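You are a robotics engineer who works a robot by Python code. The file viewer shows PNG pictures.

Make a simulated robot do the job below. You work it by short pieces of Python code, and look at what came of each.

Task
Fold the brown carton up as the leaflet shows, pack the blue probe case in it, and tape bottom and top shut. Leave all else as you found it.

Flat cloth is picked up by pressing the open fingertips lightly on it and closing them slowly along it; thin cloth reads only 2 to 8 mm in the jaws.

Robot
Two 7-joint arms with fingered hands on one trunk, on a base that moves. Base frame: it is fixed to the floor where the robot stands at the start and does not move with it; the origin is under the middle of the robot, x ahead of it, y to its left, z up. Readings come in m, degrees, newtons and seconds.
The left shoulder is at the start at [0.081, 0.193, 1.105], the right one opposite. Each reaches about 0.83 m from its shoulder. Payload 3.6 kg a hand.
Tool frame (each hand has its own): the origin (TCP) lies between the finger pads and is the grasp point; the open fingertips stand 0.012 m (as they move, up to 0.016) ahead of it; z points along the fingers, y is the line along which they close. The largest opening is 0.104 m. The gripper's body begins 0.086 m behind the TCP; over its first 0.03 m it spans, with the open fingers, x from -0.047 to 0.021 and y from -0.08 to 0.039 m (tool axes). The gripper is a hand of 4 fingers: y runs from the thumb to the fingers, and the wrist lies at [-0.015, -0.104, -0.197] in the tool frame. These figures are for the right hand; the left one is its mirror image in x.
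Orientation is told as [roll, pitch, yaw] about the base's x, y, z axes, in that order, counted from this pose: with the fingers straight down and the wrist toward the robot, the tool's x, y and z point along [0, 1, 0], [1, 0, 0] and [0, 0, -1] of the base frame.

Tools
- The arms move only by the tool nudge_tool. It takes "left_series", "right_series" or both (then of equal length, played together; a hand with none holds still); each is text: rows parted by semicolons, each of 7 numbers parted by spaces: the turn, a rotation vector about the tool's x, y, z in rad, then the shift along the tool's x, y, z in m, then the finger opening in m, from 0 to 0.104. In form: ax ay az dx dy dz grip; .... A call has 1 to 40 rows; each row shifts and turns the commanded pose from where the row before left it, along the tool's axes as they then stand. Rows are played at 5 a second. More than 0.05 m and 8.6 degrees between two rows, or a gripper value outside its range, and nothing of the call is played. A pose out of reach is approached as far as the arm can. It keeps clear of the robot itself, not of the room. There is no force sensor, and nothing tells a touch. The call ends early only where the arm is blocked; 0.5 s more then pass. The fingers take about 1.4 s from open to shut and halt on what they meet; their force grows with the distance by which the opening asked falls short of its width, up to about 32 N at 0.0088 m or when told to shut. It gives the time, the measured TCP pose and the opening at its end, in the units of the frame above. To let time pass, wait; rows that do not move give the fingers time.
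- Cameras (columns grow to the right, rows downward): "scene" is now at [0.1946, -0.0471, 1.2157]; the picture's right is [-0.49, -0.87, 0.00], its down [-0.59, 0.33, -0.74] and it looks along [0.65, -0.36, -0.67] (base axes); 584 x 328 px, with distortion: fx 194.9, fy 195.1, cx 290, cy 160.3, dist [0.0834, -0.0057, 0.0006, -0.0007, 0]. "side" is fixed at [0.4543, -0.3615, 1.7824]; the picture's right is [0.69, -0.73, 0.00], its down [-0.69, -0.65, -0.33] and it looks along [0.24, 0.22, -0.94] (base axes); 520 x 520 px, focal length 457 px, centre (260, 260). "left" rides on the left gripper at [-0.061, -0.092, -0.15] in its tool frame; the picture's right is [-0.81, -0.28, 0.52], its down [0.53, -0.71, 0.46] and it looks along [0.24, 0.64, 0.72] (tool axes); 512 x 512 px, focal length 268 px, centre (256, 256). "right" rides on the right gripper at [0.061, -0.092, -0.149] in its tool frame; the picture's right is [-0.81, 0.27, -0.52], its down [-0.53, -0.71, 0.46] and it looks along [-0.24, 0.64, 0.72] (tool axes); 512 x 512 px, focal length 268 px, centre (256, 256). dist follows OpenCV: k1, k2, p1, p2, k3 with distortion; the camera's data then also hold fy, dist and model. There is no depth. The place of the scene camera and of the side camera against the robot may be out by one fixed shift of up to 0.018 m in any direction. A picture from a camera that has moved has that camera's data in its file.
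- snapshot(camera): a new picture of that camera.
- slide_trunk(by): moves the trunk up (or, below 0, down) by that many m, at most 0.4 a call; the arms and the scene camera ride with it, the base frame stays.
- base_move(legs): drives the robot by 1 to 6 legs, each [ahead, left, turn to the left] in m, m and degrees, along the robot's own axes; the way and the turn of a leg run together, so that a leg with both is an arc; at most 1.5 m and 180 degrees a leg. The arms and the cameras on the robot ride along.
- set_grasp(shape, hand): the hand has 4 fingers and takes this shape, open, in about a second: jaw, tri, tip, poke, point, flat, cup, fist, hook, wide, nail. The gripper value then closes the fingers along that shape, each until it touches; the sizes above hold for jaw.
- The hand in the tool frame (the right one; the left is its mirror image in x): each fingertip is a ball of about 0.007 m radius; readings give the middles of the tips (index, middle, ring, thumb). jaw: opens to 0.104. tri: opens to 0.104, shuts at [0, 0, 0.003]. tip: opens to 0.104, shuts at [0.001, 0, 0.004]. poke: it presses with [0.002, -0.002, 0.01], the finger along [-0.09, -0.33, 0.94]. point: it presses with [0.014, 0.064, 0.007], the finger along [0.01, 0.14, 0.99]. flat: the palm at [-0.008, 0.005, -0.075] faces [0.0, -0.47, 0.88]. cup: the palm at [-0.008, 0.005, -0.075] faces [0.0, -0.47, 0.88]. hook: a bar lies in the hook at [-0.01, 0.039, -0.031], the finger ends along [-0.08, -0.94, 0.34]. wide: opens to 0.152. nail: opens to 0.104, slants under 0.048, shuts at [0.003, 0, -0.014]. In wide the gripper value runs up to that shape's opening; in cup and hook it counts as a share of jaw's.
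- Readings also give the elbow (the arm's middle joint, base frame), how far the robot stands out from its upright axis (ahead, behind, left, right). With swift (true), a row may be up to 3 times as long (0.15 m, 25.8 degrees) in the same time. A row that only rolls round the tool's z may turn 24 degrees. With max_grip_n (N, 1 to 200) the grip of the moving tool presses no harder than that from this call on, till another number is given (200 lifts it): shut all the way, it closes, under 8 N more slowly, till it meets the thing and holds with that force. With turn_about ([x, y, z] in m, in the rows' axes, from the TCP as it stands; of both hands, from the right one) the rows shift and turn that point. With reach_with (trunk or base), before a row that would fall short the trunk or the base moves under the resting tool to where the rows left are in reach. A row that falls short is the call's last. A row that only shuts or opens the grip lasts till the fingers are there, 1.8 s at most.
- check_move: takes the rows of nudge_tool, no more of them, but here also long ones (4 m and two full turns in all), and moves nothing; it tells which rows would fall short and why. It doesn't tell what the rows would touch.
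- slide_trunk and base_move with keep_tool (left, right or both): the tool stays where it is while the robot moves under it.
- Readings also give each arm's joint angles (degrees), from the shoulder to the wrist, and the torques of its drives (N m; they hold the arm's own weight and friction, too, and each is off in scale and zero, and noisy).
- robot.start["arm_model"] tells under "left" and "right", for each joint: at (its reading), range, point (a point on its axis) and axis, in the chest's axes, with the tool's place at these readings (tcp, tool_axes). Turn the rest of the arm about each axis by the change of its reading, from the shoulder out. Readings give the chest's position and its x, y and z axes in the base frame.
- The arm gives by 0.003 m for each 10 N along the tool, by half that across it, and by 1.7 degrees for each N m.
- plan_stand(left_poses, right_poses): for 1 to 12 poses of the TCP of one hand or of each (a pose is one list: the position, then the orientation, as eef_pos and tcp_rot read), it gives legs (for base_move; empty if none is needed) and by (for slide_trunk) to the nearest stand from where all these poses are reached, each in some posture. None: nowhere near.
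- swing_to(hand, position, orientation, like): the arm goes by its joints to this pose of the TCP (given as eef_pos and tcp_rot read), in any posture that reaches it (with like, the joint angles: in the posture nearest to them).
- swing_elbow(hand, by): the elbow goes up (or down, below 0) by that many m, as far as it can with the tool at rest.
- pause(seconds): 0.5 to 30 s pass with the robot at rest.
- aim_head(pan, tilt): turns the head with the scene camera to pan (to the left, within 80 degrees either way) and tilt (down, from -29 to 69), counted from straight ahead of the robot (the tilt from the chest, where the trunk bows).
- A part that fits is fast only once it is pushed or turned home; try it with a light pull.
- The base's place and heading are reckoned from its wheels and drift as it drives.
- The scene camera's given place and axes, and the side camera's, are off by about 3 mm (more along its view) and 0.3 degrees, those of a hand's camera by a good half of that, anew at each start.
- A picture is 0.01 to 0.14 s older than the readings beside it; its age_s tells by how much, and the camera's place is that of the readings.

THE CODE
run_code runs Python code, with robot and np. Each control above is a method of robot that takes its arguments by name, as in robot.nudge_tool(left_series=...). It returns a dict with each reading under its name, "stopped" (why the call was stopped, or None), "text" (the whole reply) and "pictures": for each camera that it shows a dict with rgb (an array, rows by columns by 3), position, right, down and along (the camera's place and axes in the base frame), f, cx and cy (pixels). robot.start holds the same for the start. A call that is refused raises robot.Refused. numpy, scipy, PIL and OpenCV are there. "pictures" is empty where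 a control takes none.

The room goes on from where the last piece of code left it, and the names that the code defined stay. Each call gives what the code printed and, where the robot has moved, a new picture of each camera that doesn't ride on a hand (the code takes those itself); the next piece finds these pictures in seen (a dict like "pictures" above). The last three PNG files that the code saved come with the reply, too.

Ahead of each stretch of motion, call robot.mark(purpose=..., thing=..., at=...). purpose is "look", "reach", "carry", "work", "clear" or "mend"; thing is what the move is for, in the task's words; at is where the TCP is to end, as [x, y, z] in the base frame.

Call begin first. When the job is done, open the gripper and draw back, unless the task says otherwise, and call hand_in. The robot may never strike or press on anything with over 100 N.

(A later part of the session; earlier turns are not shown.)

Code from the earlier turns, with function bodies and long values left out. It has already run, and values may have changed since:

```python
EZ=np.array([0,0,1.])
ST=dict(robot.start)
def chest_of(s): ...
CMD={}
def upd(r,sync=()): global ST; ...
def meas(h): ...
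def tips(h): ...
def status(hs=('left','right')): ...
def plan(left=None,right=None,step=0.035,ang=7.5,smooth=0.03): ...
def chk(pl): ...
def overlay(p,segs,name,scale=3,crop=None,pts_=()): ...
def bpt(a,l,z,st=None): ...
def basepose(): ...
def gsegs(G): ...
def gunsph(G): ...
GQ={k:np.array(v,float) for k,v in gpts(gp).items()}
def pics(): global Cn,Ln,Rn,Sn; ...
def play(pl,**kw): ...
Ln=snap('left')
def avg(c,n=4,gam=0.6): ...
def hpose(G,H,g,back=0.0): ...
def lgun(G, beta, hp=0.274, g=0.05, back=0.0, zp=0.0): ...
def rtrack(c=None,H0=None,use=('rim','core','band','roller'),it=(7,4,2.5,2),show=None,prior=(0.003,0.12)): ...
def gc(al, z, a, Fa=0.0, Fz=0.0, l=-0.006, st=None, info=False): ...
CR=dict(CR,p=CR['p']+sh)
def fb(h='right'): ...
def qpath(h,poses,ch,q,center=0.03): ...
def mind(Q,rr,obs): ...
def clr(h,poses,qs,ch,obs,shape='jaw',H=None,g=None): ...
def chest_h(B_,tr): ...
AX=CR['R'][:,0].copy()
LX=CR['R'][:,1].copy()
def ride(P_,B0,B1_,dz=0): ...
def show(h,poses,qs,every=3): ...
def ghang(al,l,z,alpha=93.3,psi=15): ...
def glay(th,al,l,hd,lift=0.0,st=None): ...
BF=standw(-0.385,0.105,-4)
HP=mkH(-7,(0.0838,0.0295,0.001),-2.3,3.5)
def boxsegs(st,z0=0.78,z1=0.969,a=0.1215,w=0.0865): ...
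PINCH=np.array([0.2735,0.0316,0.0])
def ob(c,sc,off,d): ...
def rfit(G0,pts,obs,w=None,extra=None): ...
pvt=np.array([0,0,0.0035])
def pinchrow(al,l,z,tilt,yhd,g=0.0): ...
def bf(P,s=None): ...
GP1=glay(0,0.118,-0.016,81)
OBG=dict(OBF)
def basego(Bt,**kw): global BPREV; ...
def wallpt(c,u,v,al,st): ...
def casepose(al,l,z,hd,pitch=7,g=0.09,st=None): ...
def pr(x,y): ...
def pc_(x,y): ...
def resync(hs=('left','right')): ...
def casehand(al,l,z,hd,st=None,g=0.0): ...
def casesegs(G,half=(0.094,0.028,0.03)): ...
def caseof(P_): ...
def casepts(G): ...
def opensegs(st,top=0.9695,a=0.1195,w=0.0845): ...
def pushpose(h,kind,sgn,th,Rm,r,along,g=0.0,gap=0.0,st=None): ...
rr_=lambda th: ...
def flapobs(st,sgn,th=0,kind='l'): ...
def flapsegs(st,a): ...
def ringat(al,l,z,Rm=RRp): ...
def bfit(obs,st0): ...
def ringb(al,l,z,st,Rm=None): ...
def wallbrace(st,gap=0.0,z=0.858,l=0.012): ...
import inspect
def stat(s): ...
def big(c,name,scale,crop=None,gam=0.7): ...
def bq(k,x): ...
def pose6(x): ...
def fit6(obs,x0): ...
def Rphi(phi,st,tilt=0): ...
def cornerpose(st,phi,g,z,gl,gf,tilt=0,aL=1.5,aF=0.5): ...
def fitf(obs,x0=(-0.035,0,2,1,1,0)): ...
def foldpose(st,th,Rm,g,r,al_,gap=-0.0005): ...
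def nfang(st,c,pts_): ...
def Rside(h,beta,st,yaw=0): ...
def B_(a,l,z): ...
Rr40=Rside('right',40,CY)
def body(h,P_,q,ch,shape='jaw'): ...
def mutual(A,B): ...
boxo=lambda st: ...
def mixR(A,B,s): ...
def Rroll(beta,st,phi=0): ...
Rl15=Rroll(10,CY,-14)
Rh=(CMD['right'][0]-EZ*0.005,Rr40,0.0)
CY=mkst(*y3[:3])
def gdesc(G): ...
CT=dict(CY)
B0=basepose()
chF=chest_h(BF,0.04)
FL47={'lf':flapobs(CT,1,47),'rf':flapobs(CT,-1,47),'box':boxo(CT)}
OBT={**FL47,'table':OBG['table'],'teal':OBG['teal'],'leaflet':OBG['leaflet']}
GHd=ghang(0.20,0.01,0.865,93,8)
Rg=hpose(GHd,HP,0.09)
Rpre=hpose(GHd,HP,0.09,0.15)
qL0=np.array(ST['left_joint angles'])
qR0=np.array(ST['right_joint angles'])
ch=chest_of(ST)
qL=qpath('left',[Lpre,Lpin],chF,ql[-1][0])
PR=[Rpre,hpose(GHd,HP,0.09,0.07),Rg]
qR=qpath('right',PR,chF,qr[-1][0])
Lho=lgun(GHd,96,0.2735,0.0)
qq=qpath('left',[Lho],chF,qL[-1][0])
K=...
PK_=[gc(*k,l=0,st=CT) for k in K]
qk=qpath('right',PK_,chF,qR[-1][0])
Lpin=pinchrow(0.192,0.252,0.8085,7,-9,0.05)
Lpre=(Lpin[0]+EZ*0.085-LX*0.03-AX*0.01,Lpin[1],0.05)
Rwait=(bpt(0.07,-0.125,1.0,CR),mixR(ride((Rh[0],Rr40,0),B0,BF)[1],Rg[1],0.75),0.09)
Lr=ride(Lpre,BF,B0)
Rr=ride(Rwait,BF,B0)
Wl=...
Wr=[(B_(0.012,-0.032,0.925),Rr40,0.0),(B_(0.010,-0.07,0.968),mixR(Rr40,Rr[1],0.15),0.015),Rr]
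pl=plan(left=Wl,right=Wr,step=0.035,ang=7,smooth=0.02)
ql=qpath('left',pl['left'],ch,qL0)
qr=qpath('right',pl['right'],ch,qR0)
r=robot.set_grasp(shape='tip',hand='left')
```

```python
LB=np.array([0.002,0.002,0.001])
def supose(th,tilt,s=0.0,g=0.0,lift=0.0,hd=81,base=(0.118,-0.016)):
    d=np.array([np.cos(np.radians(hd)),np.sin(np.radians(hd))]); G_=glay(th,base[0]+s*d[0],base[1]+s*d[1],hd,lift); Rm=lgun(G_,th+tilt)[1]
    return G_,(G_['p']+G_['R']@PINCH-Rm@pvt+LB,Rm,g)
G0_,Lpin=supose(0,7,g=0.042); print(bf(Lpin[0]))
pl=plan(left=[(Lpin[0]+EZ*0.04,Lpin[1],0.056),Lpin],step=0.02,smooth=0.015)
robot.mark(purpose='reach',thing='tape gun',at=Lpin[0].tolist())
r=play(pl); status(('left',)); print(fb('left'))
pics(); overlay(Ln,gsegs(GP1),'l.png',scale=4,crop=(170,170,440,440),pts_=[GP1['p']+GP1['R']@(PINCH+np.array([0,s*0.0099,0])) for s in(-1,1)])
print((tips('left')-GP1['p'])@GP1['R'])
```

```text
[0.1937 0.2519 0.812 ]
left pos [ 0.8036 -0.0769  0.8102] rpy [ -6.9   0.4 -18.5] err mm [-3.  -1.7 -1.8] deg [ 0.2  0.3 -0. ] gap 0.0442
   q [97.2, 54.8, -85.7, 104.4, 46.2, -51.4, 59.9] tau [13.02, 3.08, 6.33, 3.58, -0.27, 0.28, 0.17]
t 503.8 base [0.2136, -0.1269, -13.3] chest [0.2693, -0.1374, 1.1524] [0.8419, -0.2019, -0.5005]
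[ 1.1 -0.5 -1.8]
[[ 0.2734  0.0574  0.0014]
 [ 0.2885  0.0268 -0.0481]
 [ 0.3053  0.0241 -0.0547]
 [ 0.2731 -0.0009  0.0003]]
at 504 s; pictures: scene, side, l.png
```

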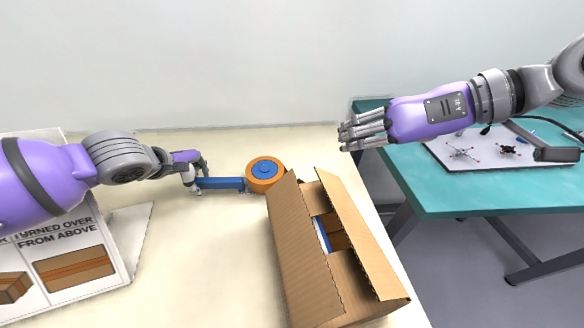

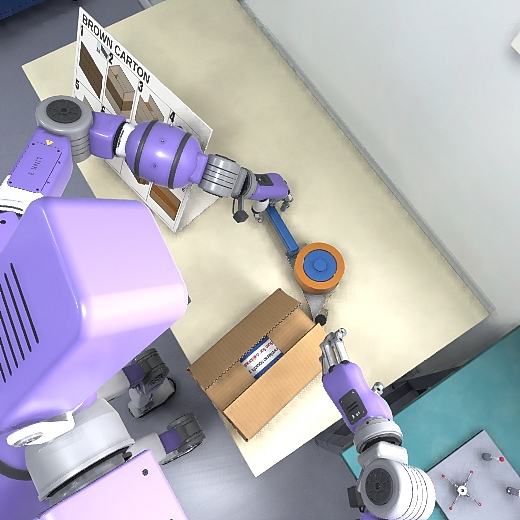

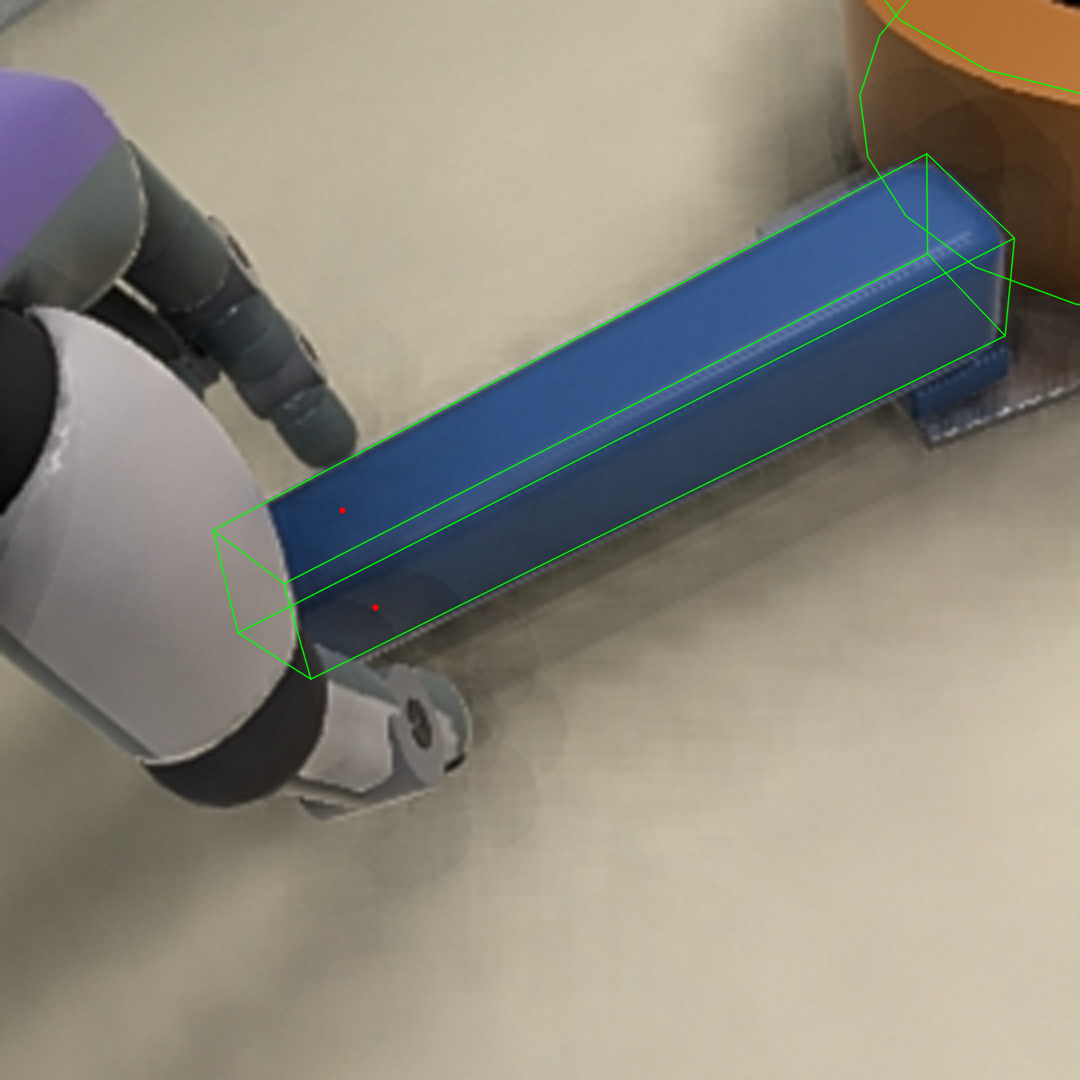

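```python
LB=LB+GP1['R'][:,1]*0.0025
G0_,Lpin=supose(0,7,g=0.0)
r=play({'left':[(Lpin[0],Lpin[1],0.03),Lpin]},max_grip_n=24); 
print(ST['left_finger_gap'],fb('left'),np.round((tips('left')-GP1['p'])@GP1['R'],4)[[0,3]])
THU=np.array([0,4,9,15,22,30,38,46,54,62,69,76,82,87.])
SU=[supose(t,np.interp(t,[0,20,50,87],[7,11,20,5]),s=0.05*np.clip((t-20)/67,0,1)**1.2) for t in THU]
ch=chest_of(ST); ql=qpath('left',[s[1] for s in SU],ch,np.array(ST['left_joint angles']))
Bq=body('right',tuple(CMD['right']),np.array(ST['right_joint angles']),ch)
for (G_,P_),q,t in zip(SU,ql,THU):
    A=body('left',P_,q[0],ch,'tip'); Gs=gunsph(G_)
    print(t,bf(P_[0]),bf(G_['p']),mind(*A,{'leaflet':OBT['leaflet']}),mind(*Gs,{'box':OBT['box'],'lf':OBT['lf']}),int(q[2]),'mut %.3f gunR %.3f'%(mutual(A,Bq),mutual(Gs,Bq)))
```

```text
0.0132 [ 0.8 -0.7 -1.3] [[0.2705 0.0423 0.0017]
 [0.271  0.0127 0.0006]]
0.0 [0.1962 0.2515 0.812 ] [ 0.118  -0.016   0.8075] {'leaflet': 0.009} {'box': 0.018, 'lf': 0.085} 40 mut 0.270 gunR 0.178
4.0 [0.1958 0.2491 0.8313] [ 0.1177 -0.0178  0.8078] {'leaflet': 0.012} {'box': 0.017, 'lf': 0.08} 38 mut 0.268 gunR 0.177
9.0 [0.195  0.2442 0.8552] [ 0.1174 -0.0201  0.8079] {'leaflet': 0.02} {'box': 0.016, 'lf': 0.074} 37 mut 0.265 gunR 0.176
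15.0 [0.1936 0.2356 0.8831] [ 0.1169 -0.0229  0.8079] {'leaflet': 0.033} {'box': 0.015, 'lf': 0.068} 35 mut 0.260 gunR 0.176
22.0 [0.1916 0.2225 0.9151] [ 0.1165 -0.0256  0.8082] {'leaflet': 0.048} {'box': 0.014, 'lf': 0.064} 34 mut 0.256 gunR 0.175
30.0 [0.1891 0.2066 0.9493] [ 0.1165 -0.0252  0.8082] {'leaflet': 0.066} {'box': 0.014, 'lf': 0.06} 33 mut 0.256 gunR 0.175
38.0 [0.1859 0.187  0.9803] [ 0.1168 -0.0239  0.8076] {'leaflet': 0.091} {'box': 0.013, 'lf': 0.058} 33 mut 0.255 gunR 0.167
46.0 [0.1823 0.1638 1.0075] [ 0.1171 -0.0219  0.8065] {'leaflet': 0.103} {'box': 0.014, 'lf': 0.055} 33 mut 0.236 gunR 0.155
54.0 [0.1781 0.1374 1.0304] [ 0.1175 -0.0195  0.8049] {'leaflet': 0.115} {'box': 0.014, 'lf': 0.054} 34 mut 0.209 gunR 0.145
62.0 [0.1735 0.1083 1.0486] [ 0.1179 -0.0164  0.8027] {'leaflet': 0.126} {'box': 0.014, 'lf': 0.053} 36 mut 0.183 gunR 0.134
69.0 [0.1692 0.0812 1.0603] [ 0.1184 -0.0133  0.8005] {'leaflet': 0.137} {'box': 0.015, 'lf': 0.054} 34 mut 0.159 gunR 0.123
76.0 [0.1648 0.0531 1.0678] [ 0.119  -0.0098  0.798 ] {'leaflet': 0.145} {'box': 0.016, 'lf': 0.054} 31 mut 0.135 gunR 0.110
82.0 [0.1609 0.0287 1.0709] [ 0.1195 -0.0063  0.7956] {'leaflet': 0.153} {'box': 0.017, 'lf': 0.054} 30 mut 0.115 gunR 0.093
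87.0 [0.1576 0.0082 1.0711] [ 0.12   -0.0032  0.7935] {'leaflet': 0.16} {'box': 0.017, 'lf': 0.055} 29 mut 0.098 gunR 0.080
at 507 s; pictures: scene, side
```

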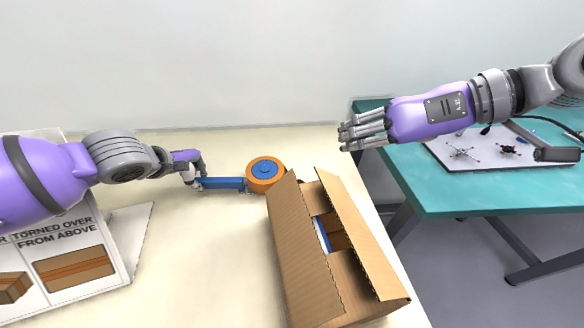

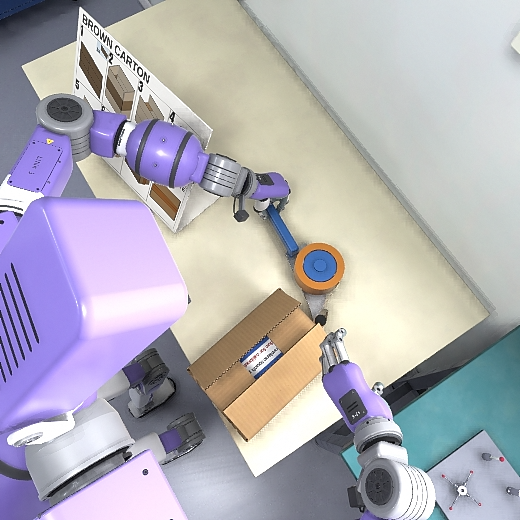

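```python
SU=[supose(t,np.interp(t,[0,20,50,87],[7,11,20,5]),s=0.075*np.clip((t-9)/78,0,1)) for t in THU]
robot.mark(purpose='carry',thing='tape gun',at=SU[-1][1][0].tolist())
r=play({'left':[s[1] for s in SU[1:9]]}); status(('left',)); print(fb('left'))
pics(); G_=SU[8][0]; overlay(Ln,gsegs(G_),'l.png',scale=2); overlay(Cn,gsegs(G_),'c.png',scale=4,crop=(140,60,400,260))
```

```text
left pos [ 0.7766 -0.1694  1.028 ] rpy [-18.4   0.6 -18.6] err mm [-2.4 -3.9 -2.4] deg [ 0.2  0.6 -0.1] gap 0.0127
   q [118.3, 47.9, -75.2, 109.4, 71.1, -69.6, 64.5] tau [14.76, 0.29, 7.18, 1.18, -0.3, 0.85, 0.02]
t 508.8 base [0.2136, -0.1269, -13.3] chest [0.2687, -0.138, 1.1533] [0.8426, -0.202, -0.4993]
[-0.5  0.3 -1.8]
at 509 s; pictures: scene, side, l.png, c.png
```

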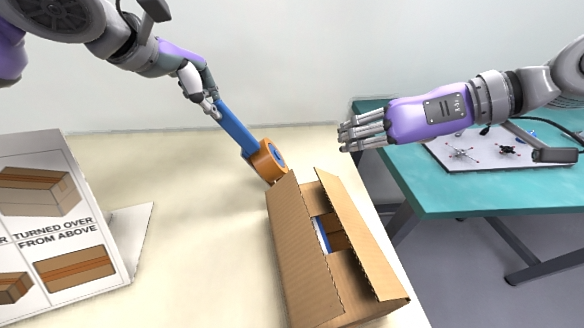

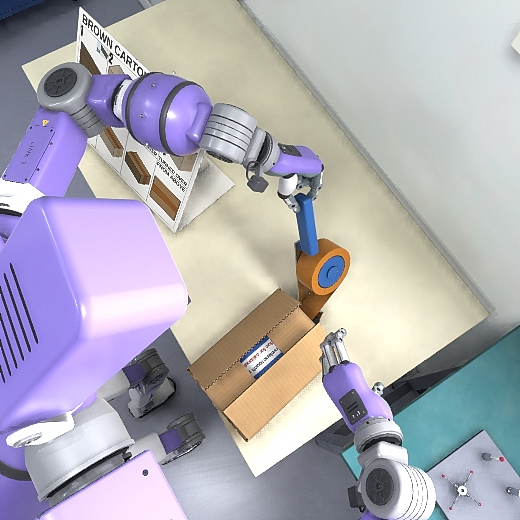

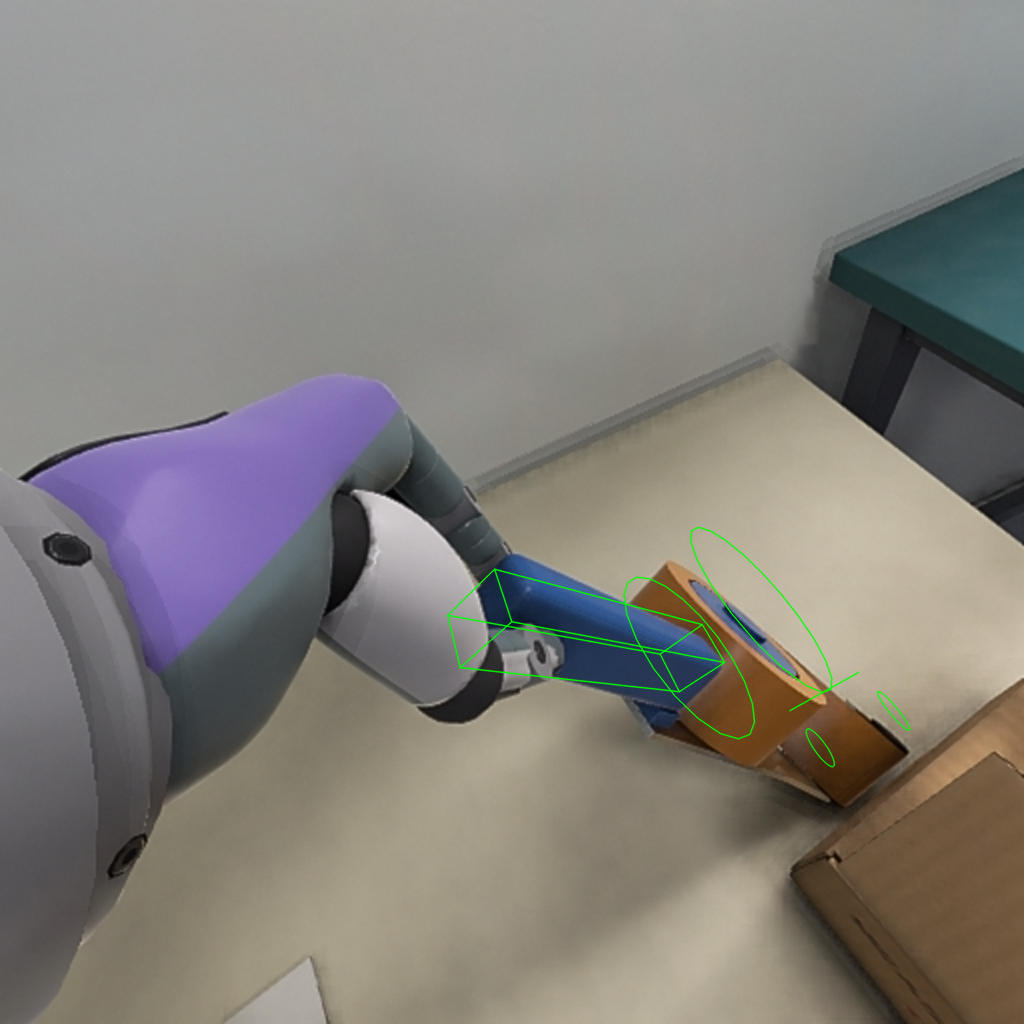

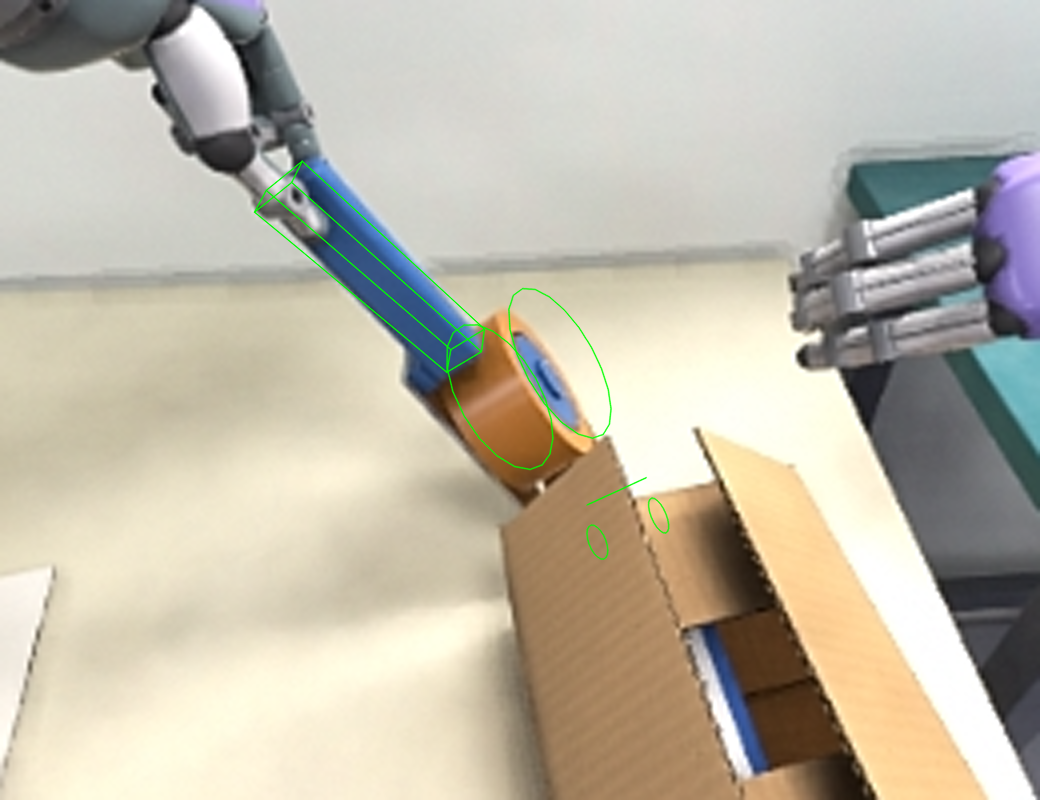

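```python
A_=avg('left',4,0.8); big(A_,'l.png',4,(220,240,480,430),1.0); big(Sn,'s.png',7,(265,165,375,335),0.9); big(avg('right',3,0.8),'r.png',2,None,1.0)
print(bf(tips('left')))
```

```text
[[0.1873 0.1513 1.0259]
 [0.183  0.1812 1.0812]
 [0.1836 0.1992 1.0823]
 [0.1631 0.1536 1.0273]]
at 509 s; pictures: l.png, s.png, r.png
```

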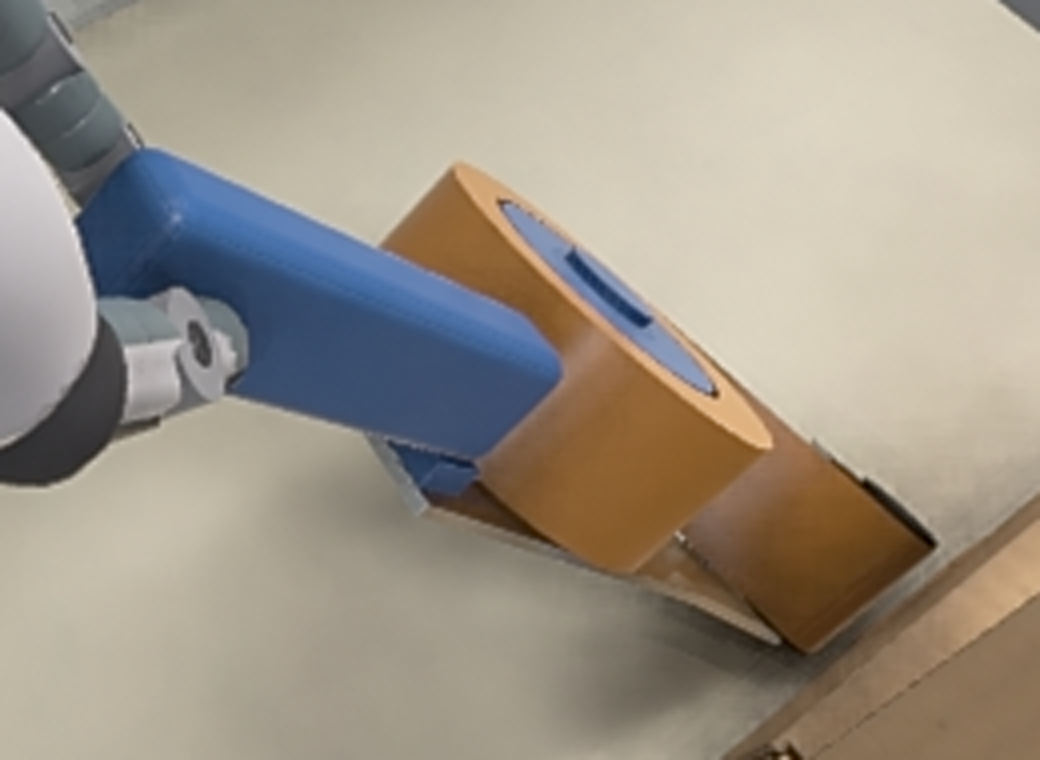

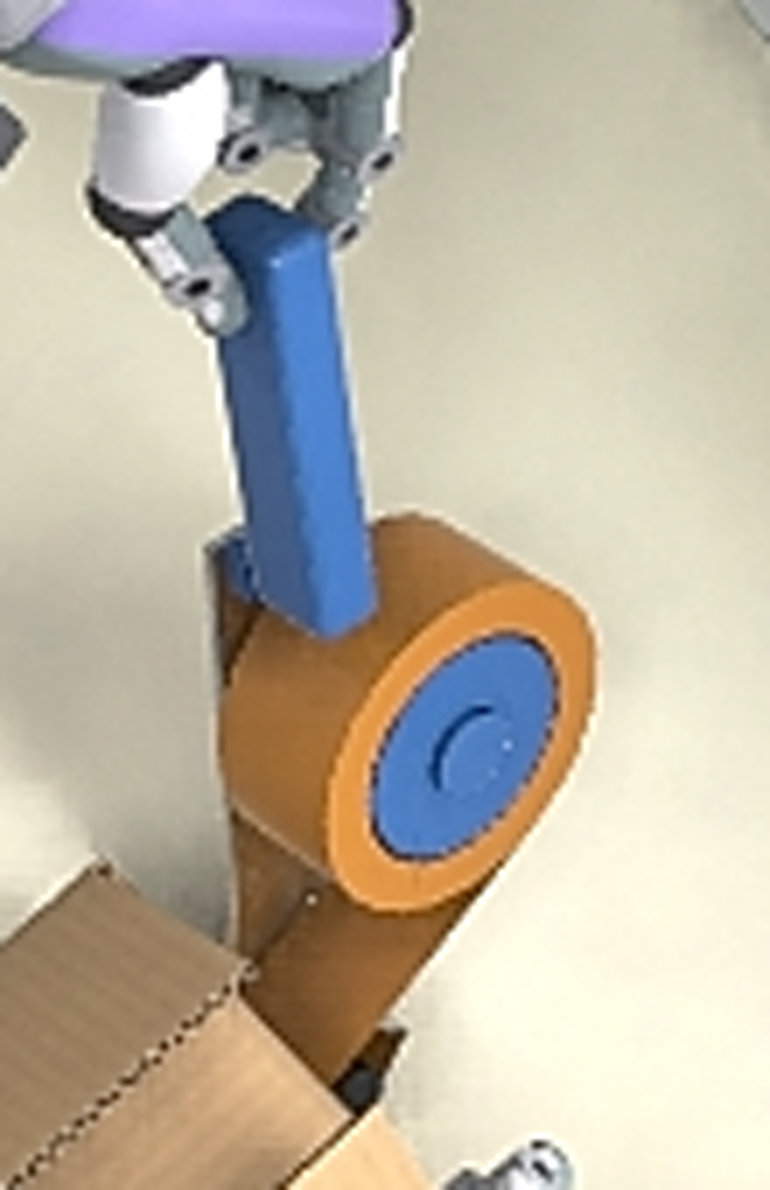

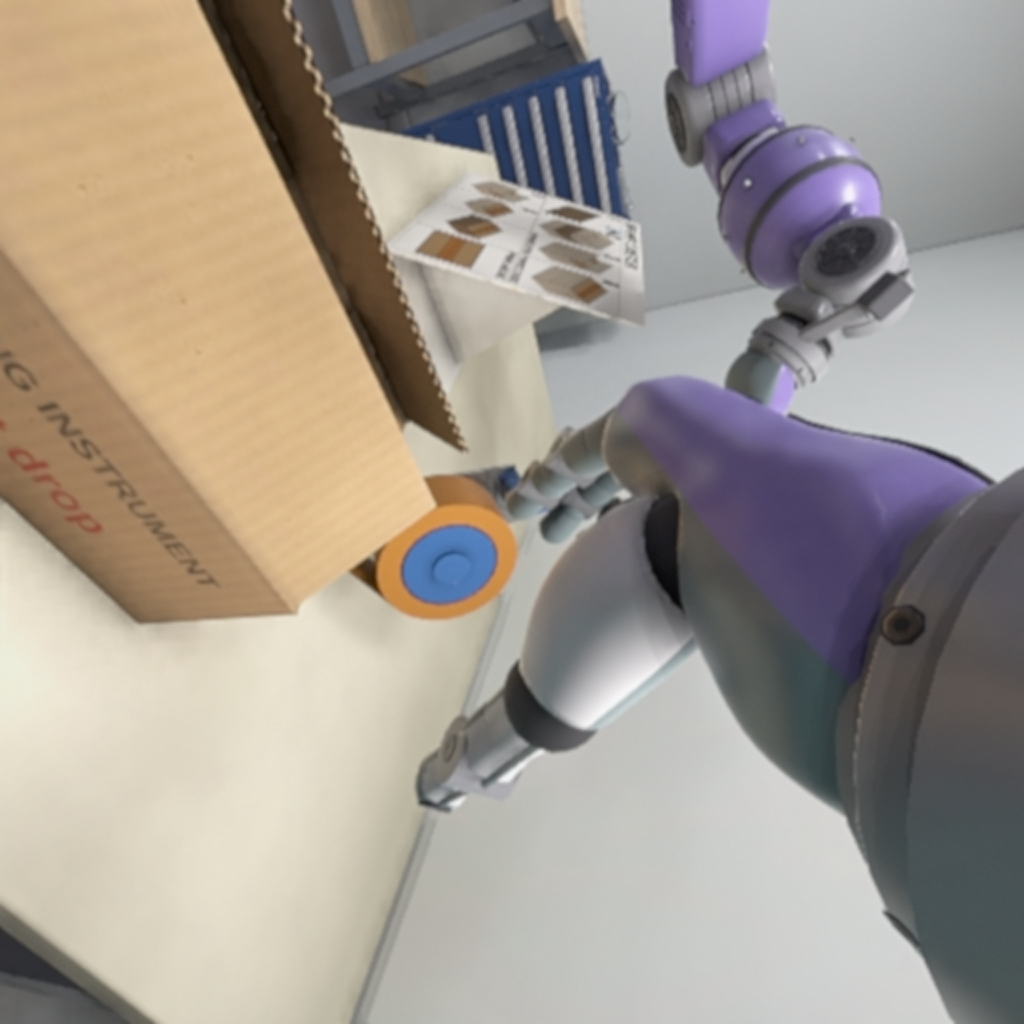

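```python
o1=ob(A_,4,(220,240),{'he_tf':(142,140),'he_tn':(178,210),'hs_tn':(568,372),'hs_bn':(480,462),'rc_t':(608,297),'rf_t':(935,543),'rf_b':(810,655)})
o2=ob(Sn,7,(265,165),{'he_tf':(328,230),'he_tn':(277,262),'he_bn':(203,218),'he_bf':(250,192),'hs_tn':(330,642),'hs_tf':(378,612),'rc_t':(466,746)})
o3=ob(Rn,2,(0,0),{'rc_t':(449,564)})
Ga=rfit(SU[8][0],GQ,o1+o3); print(gdesc(Ga)); print(np.round((tips('left')-Ga['p'])@Ga['R'],4)[[0,3]])
Gb=rfit(SU[8][0],GQ,o2); print(gdesc(Gb))
print('model',gdesc(SU[8][0]))
overlay(A_,gsegs(Ga),'l.png',scale=4,crop=(220,240,480,430),pts_=tips('left')[[0,3]])
```

```text
res [-2.8, -0.6, 0.5, 0.5, 0.1, 1.5, 2.3, -0.6, -0.8, -0.5, 0.2, 0.2, -0.3, 0.4, -0.2, 1.4]
roller [0.1067 0.0129 0.7987] h [0.15 0.5  0.85] b [ 0.98  0.02 -0.19]
[[0.2752 0.0392 0.0008]
 [0.2738 0.0153 0.0049]]
res [0.2, -0.8, -0.3, -0.1, -0.3, 1.5, 0.8, -0.0, -0.1, 0.4, 0.0, -0.7, -0.1, 0.1]
roller [0.1042 0.0162 0.7978] h [0.16 0.5  0.85] b [ 0.98  0.05 -0.21]
model roller [0.1208 0.0014 0.8049] h [0.09 0.58 0.81] b [ 0.99 -0.16  0.  ]
at 509 s; pictures: l.png
```

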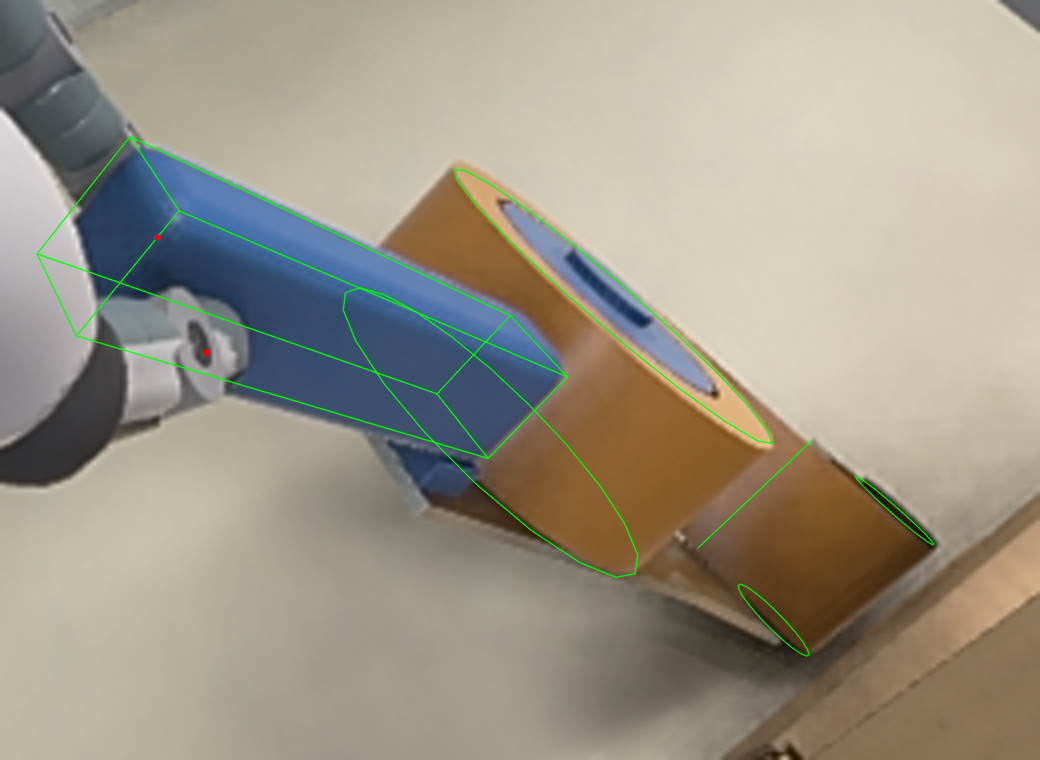

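```python
Lp=[(s[1][0]+AX*0.02*(k+1)/5+EZ*0.001*(k+1)/5,s[1][1],0.0) for k,s in enumerate(SU[9:])]
Lho=(bpt(0.238,0.018,1.135,CR),Lp[-1][1],0.0)
sv=list(CMD['left']); CMD['left']=list(Lp[-1])
pl=plan(left=[(Lp[-1][0]+EZ*0.02+AX*0.008-LX*0.006,Lho[1],0.0),Lho],step=0.016,smooth=0.012)['left']; CMD['left']=sv
Lp=Lp+list(pl); print([bf(p[0]).tolist() for p in Lp])
if chk({'left':Lp}):
    robot.mark(purpose='carry',thing='tape gun',at=Lho[0].tolist())
    r=play({'left':Lp}); status(('left',)); print(fb('left'))
    pics(); G_=ghang(0.19,0.01,0.862,93.5,4); overlay(Ln,gsegs(G_),'l.png',scale=2); overlay(Cn,gsegs(G_),'c.png',scale=4,crop=(190,20,420,240)); overlay(Rn,gsegs(G_),'r.png',scale=2)
```

```text
[[0.181, 0.1304, 1.0488], [0.1808, 0.1042, 1.0607], [0.1805, 0.0769, 1.0684], [0.1807, 0.053, 1.0717], [0.1815, 0.0329, 1.0721], [0.187, 0.0291, 1.085], [0.1951, 0.026, 1.0966], [0.2057, 0.0239, 1.1064], [0.2164, 0.022, 1.1159], [0.2272, 0.02, 1.1255], [0.238, 0.018, 1.135]]
check 11 rows: every row is in reach
left fingertips at the last pose, as now bent (base frame): [[0.818, -0.32, 1.129], [0.814, -0.303, 1.19], [0.817, -0.286, 1.196], [0.794, -0.314, 1.131]]
left pos [ 0.8102 -0.3171  1.1319] rpy [ -5.    0.3 -18.6] err mm [-1.4 -3.9 -3.1] deg [ 0.1  0.3 -0.1] gap 0.0113
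   q [135.3, 10.3, -77.3, 69.7, 71.2, -84.7, 55.7] tau [18.5, 1.31, 6.38, 0.62, -0.71, 0.77, 0.12]
t 511.4 base [0.2136, -0.1269, -13.3] chest [0.27, -0.1377, 1.1507] [0.8409, -0.2016, -0.5023]
[-1.4  0.4 -3.1]
at 511 s; pictures: scene, side, l.png, c.png, r.png
```

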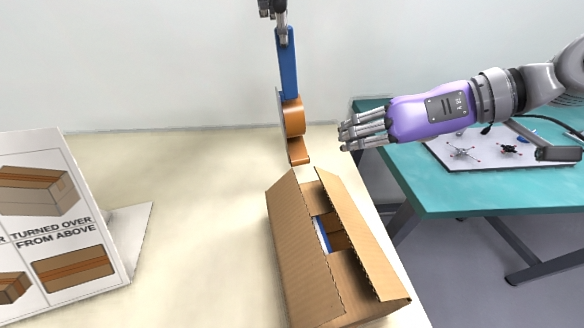

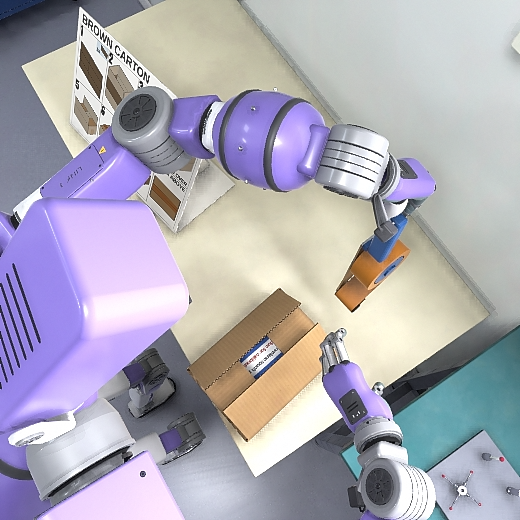

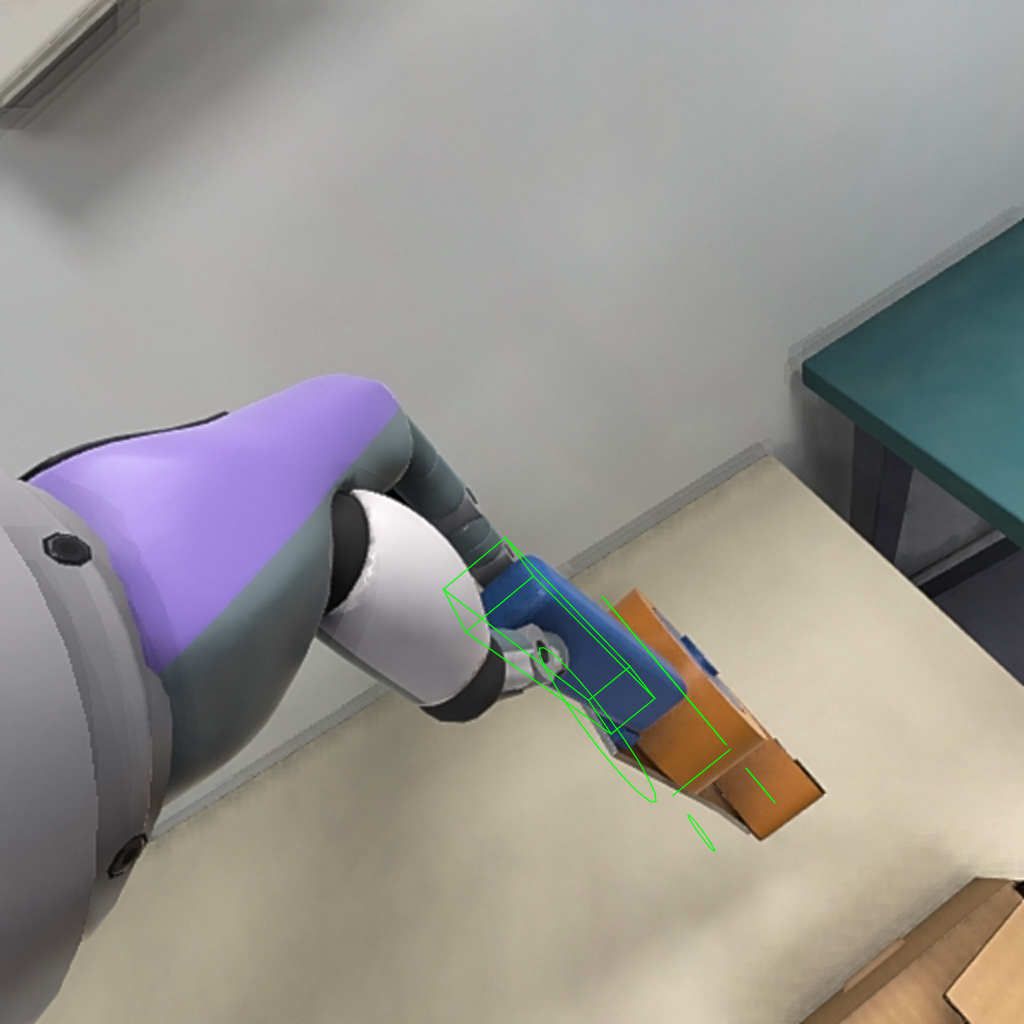

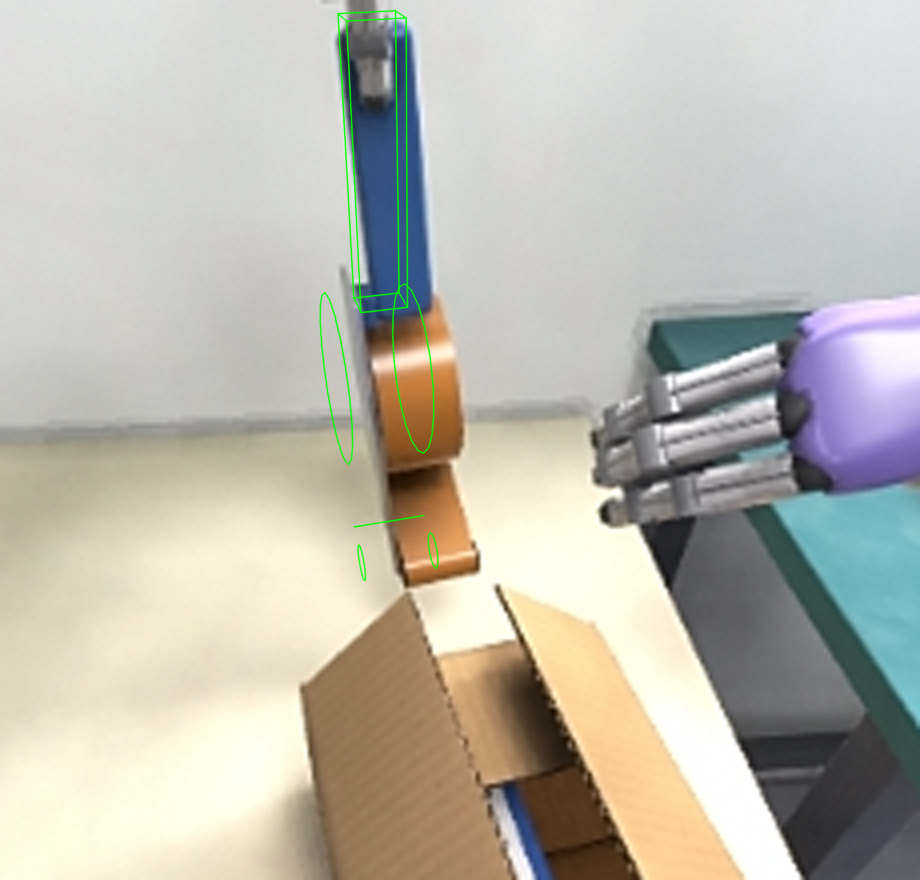

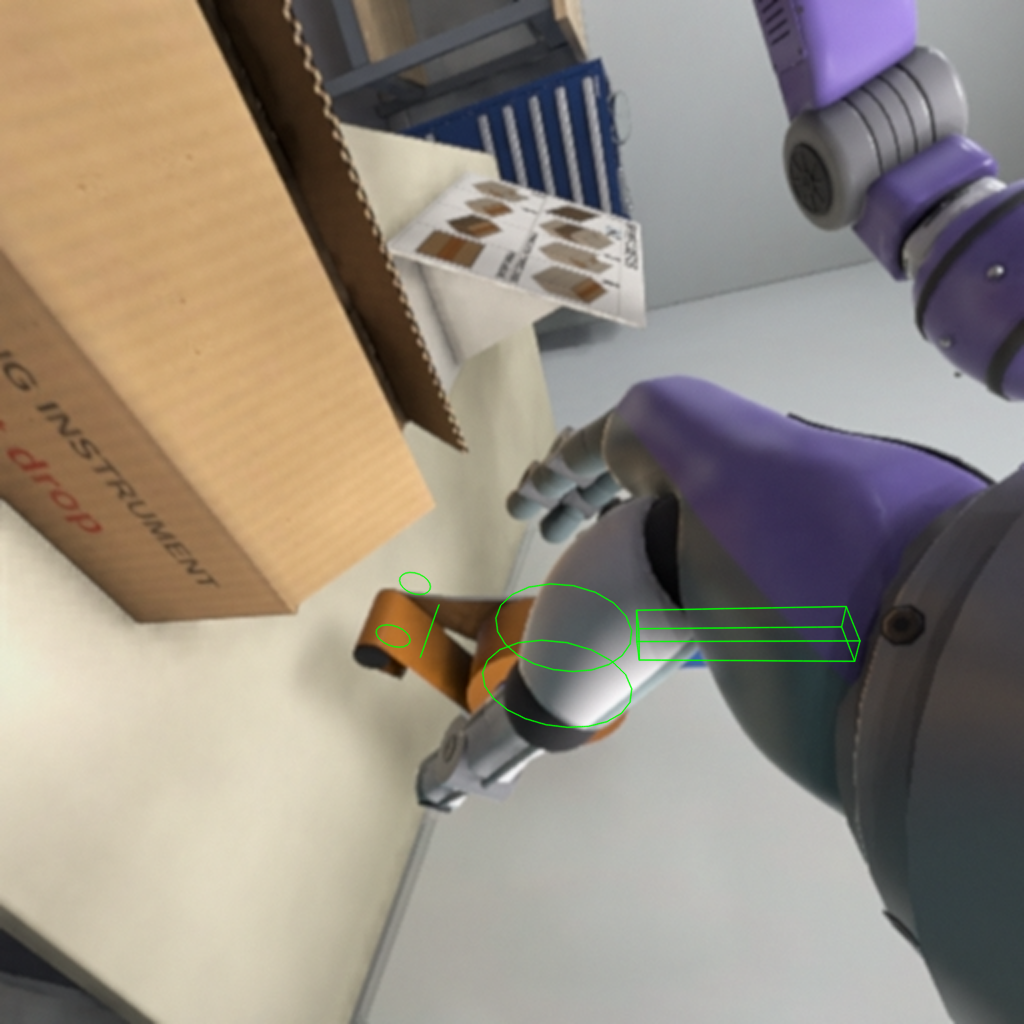

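```python
o1=ob(Ln,2,(0,0),{'he_tf':(530,552),'he_tn':(545,590),'hs_tn':(692,692),'hs_bn':(640,737),'rf_t':(826,793),'rf_b':(762,840),'hub':(703,655)})
o2=ob(Cn,4,(190,20),{'rf_b':(407,580),'rf_t':(478,566),'hs_bn':(366,324),'hs_tn':(433,314),'he_tn':(413,24),'he_bn':(341,33)})
o3=ob(Rn,2,(0,0),{'ro_t':(372,656),'bl_t':(403,678)})
Gh=rfit(G_,GQ,o1+o2+o3); print(gdesc(Gh)); print(np.round((tips('left')-Gh['p'])@Gh['R'],4)[[0,3]])
Rg=hpose(Gh,HP,0.095); Rb=hpose(Gh,HP,0.095,0.055)
Wr=[(bpt(0.115,-0.04,1.02,CR),mixR(CMD['right'][1],Rg[1],0.8),0.095),hpose(Gh,HP,0.095,0.095),Rb]
pl=plan(right=Wr,step=0.03,smooth=0.02); ch=chest_of(ST)
qr=qpath('right',pl['right']+[Rg],ch,np.array(ST['right_joint angles'])); A=body('left',tuple(CMD['left']),np.array(ST['left_joint angles']),ch,'tip')
for P_,q in zip(pl['right']+[Rg],qr):
    B=body('right',P_,q[0],ch); print(bf(P_[0]),int(q[2]),'L %.3f gun %.3f'%(mutual(A,B),mutual(gunsph(Gh),B)),mind(*B,FL47))
overlay(Ln,gsegs(Gh),'l.png',scale=4,crop=(220,240,480,430))
```

```text
res [-5.5, -1.1, 0.5, 0.9, -1.7, 2.9, 2.1, -1.8, -0.5, 0.7, -0.8, 1.1, 0.1, 0.0, 0.6, 1.7, 1.3, 1.1, 5.4, -0.3, 0.3, -0.1, -0.4, 0.3, 2.6, 0.6, 0.9, 0.9, 0.2, 0.8]
roller [ 0.1799 -0.0179  0.8619] h [0.07 0.1  0.99] b [ 1.    0.03 -0.08]
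[[0.273  0.0436 0.0006]
 [0.2726 0.0195 0.0024]]
[ 0.0819 -0.0996  1.0064] 20 L 0.168 gun 0.108 {'lf': 0.082, 'rf': 0.055, 'box': 0.116}
[ 0.0942 -0.0776  1.0114] 18 L 0.150 gun 0.096 {'lf': 0.069, 'rf': 0.054, 'box': 0.117}
[ 0.1064 -0.0555  1.0164] 17 L 0.135 gun 0.083 {'lf': 0.062, 'rf': 0.063, 'box': 0.119}
[ 0.1203 -0.034   1.0165] 17 L 0.125 gun 0.072 {'lf': 0.062, 'rf': 0.075, 'box': 0.119}
[ 0.1358 -0.0149  1.0093] 19 L 0.117 gun 0.059 {'lf': 0.066, 'rf': 0.087, 'box': 0.116}
[ 0.1548 -0.0051  0.9958] 22 L 0.111 gun 0.045 {'lf': 0.069, 'rf': 0.086, 'box': 0.113}
[ 0.1742 -0.0056  0.9789] 27 L 0.104 gun 0.028 {'lf': 0.067, 'rf': 0.075, 'box': 0.111}
[ 0.2155 -0.0077  0.9427] 38 L 0.099 gun 0.012 {'lf': 0.065, 'rf': 0.065, 'box': 0.11}
at 511 s; pictures: l.png
```

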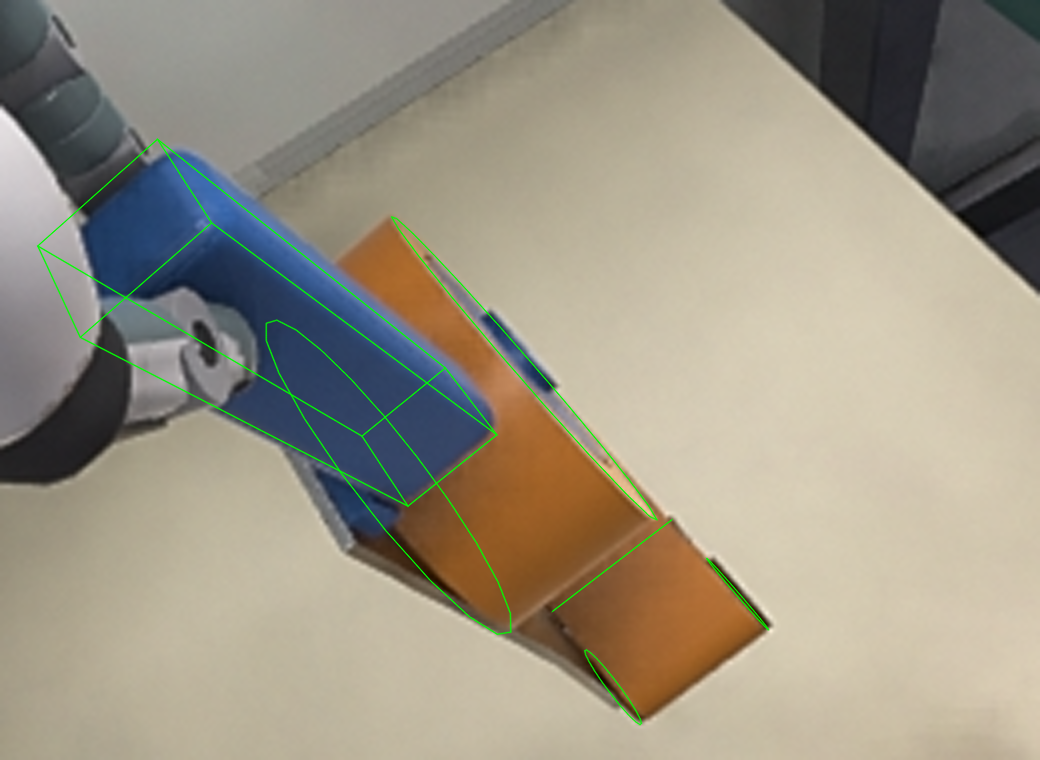

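```python
robot.mark(purpose='reach',thing='tape gun',at=Rg[0].tolist())
r=play(pl,max_grip_n=200) if False else play(pl)
status(); pics()
pr,Rr=meas('right'); H0={'p':Rr.T@(Gh['p']-pr),'R':Rr.T@Gh['R']}
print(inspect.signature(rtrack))
Hn,Gn=rtrack(Rn,H0=H0,use=('rim','core','band'),it=(8,5,3,2))
print(gdesc(Gn)); overlay(Rn,gsegs(Gn),'r.png',scale=3,crop=(60,150,400,470)); overlay(Ln,gsegs(Gn),'l.png',scale=3,crop=(220,240,512,470))
```

```text
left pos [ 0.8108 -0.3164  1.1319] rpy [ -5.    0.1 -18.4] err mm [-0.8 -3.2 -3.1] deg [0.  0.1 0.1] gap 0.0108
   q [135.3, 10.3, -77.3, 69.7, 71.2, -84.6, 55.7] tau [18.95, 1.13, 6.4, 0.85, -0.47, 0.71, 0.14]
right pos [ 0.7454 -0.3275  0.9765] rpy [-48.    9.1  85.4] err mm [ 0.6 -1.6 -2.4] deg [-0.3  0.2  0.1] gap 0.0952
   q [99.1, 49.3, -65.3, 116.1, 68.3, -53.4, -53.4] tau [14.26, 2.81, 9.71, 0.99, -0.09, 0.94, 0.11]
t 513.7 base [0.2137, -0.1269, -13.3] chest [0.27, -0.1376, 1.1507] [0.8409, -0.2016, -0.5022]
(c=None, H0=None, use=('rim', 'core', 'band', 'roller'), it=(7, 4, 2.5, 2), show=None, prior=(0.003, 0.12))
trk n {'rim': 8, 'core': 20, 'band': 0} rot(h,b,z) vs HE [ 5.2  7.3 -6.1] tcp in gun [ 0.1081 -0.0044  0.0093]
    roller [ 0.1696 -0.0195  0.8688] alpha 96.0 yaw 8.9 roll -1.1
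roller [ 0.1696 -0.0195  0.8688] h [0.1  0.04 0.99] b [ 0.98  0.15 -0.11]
at 514 s; pictures: scene, side, r.png, l.png
```

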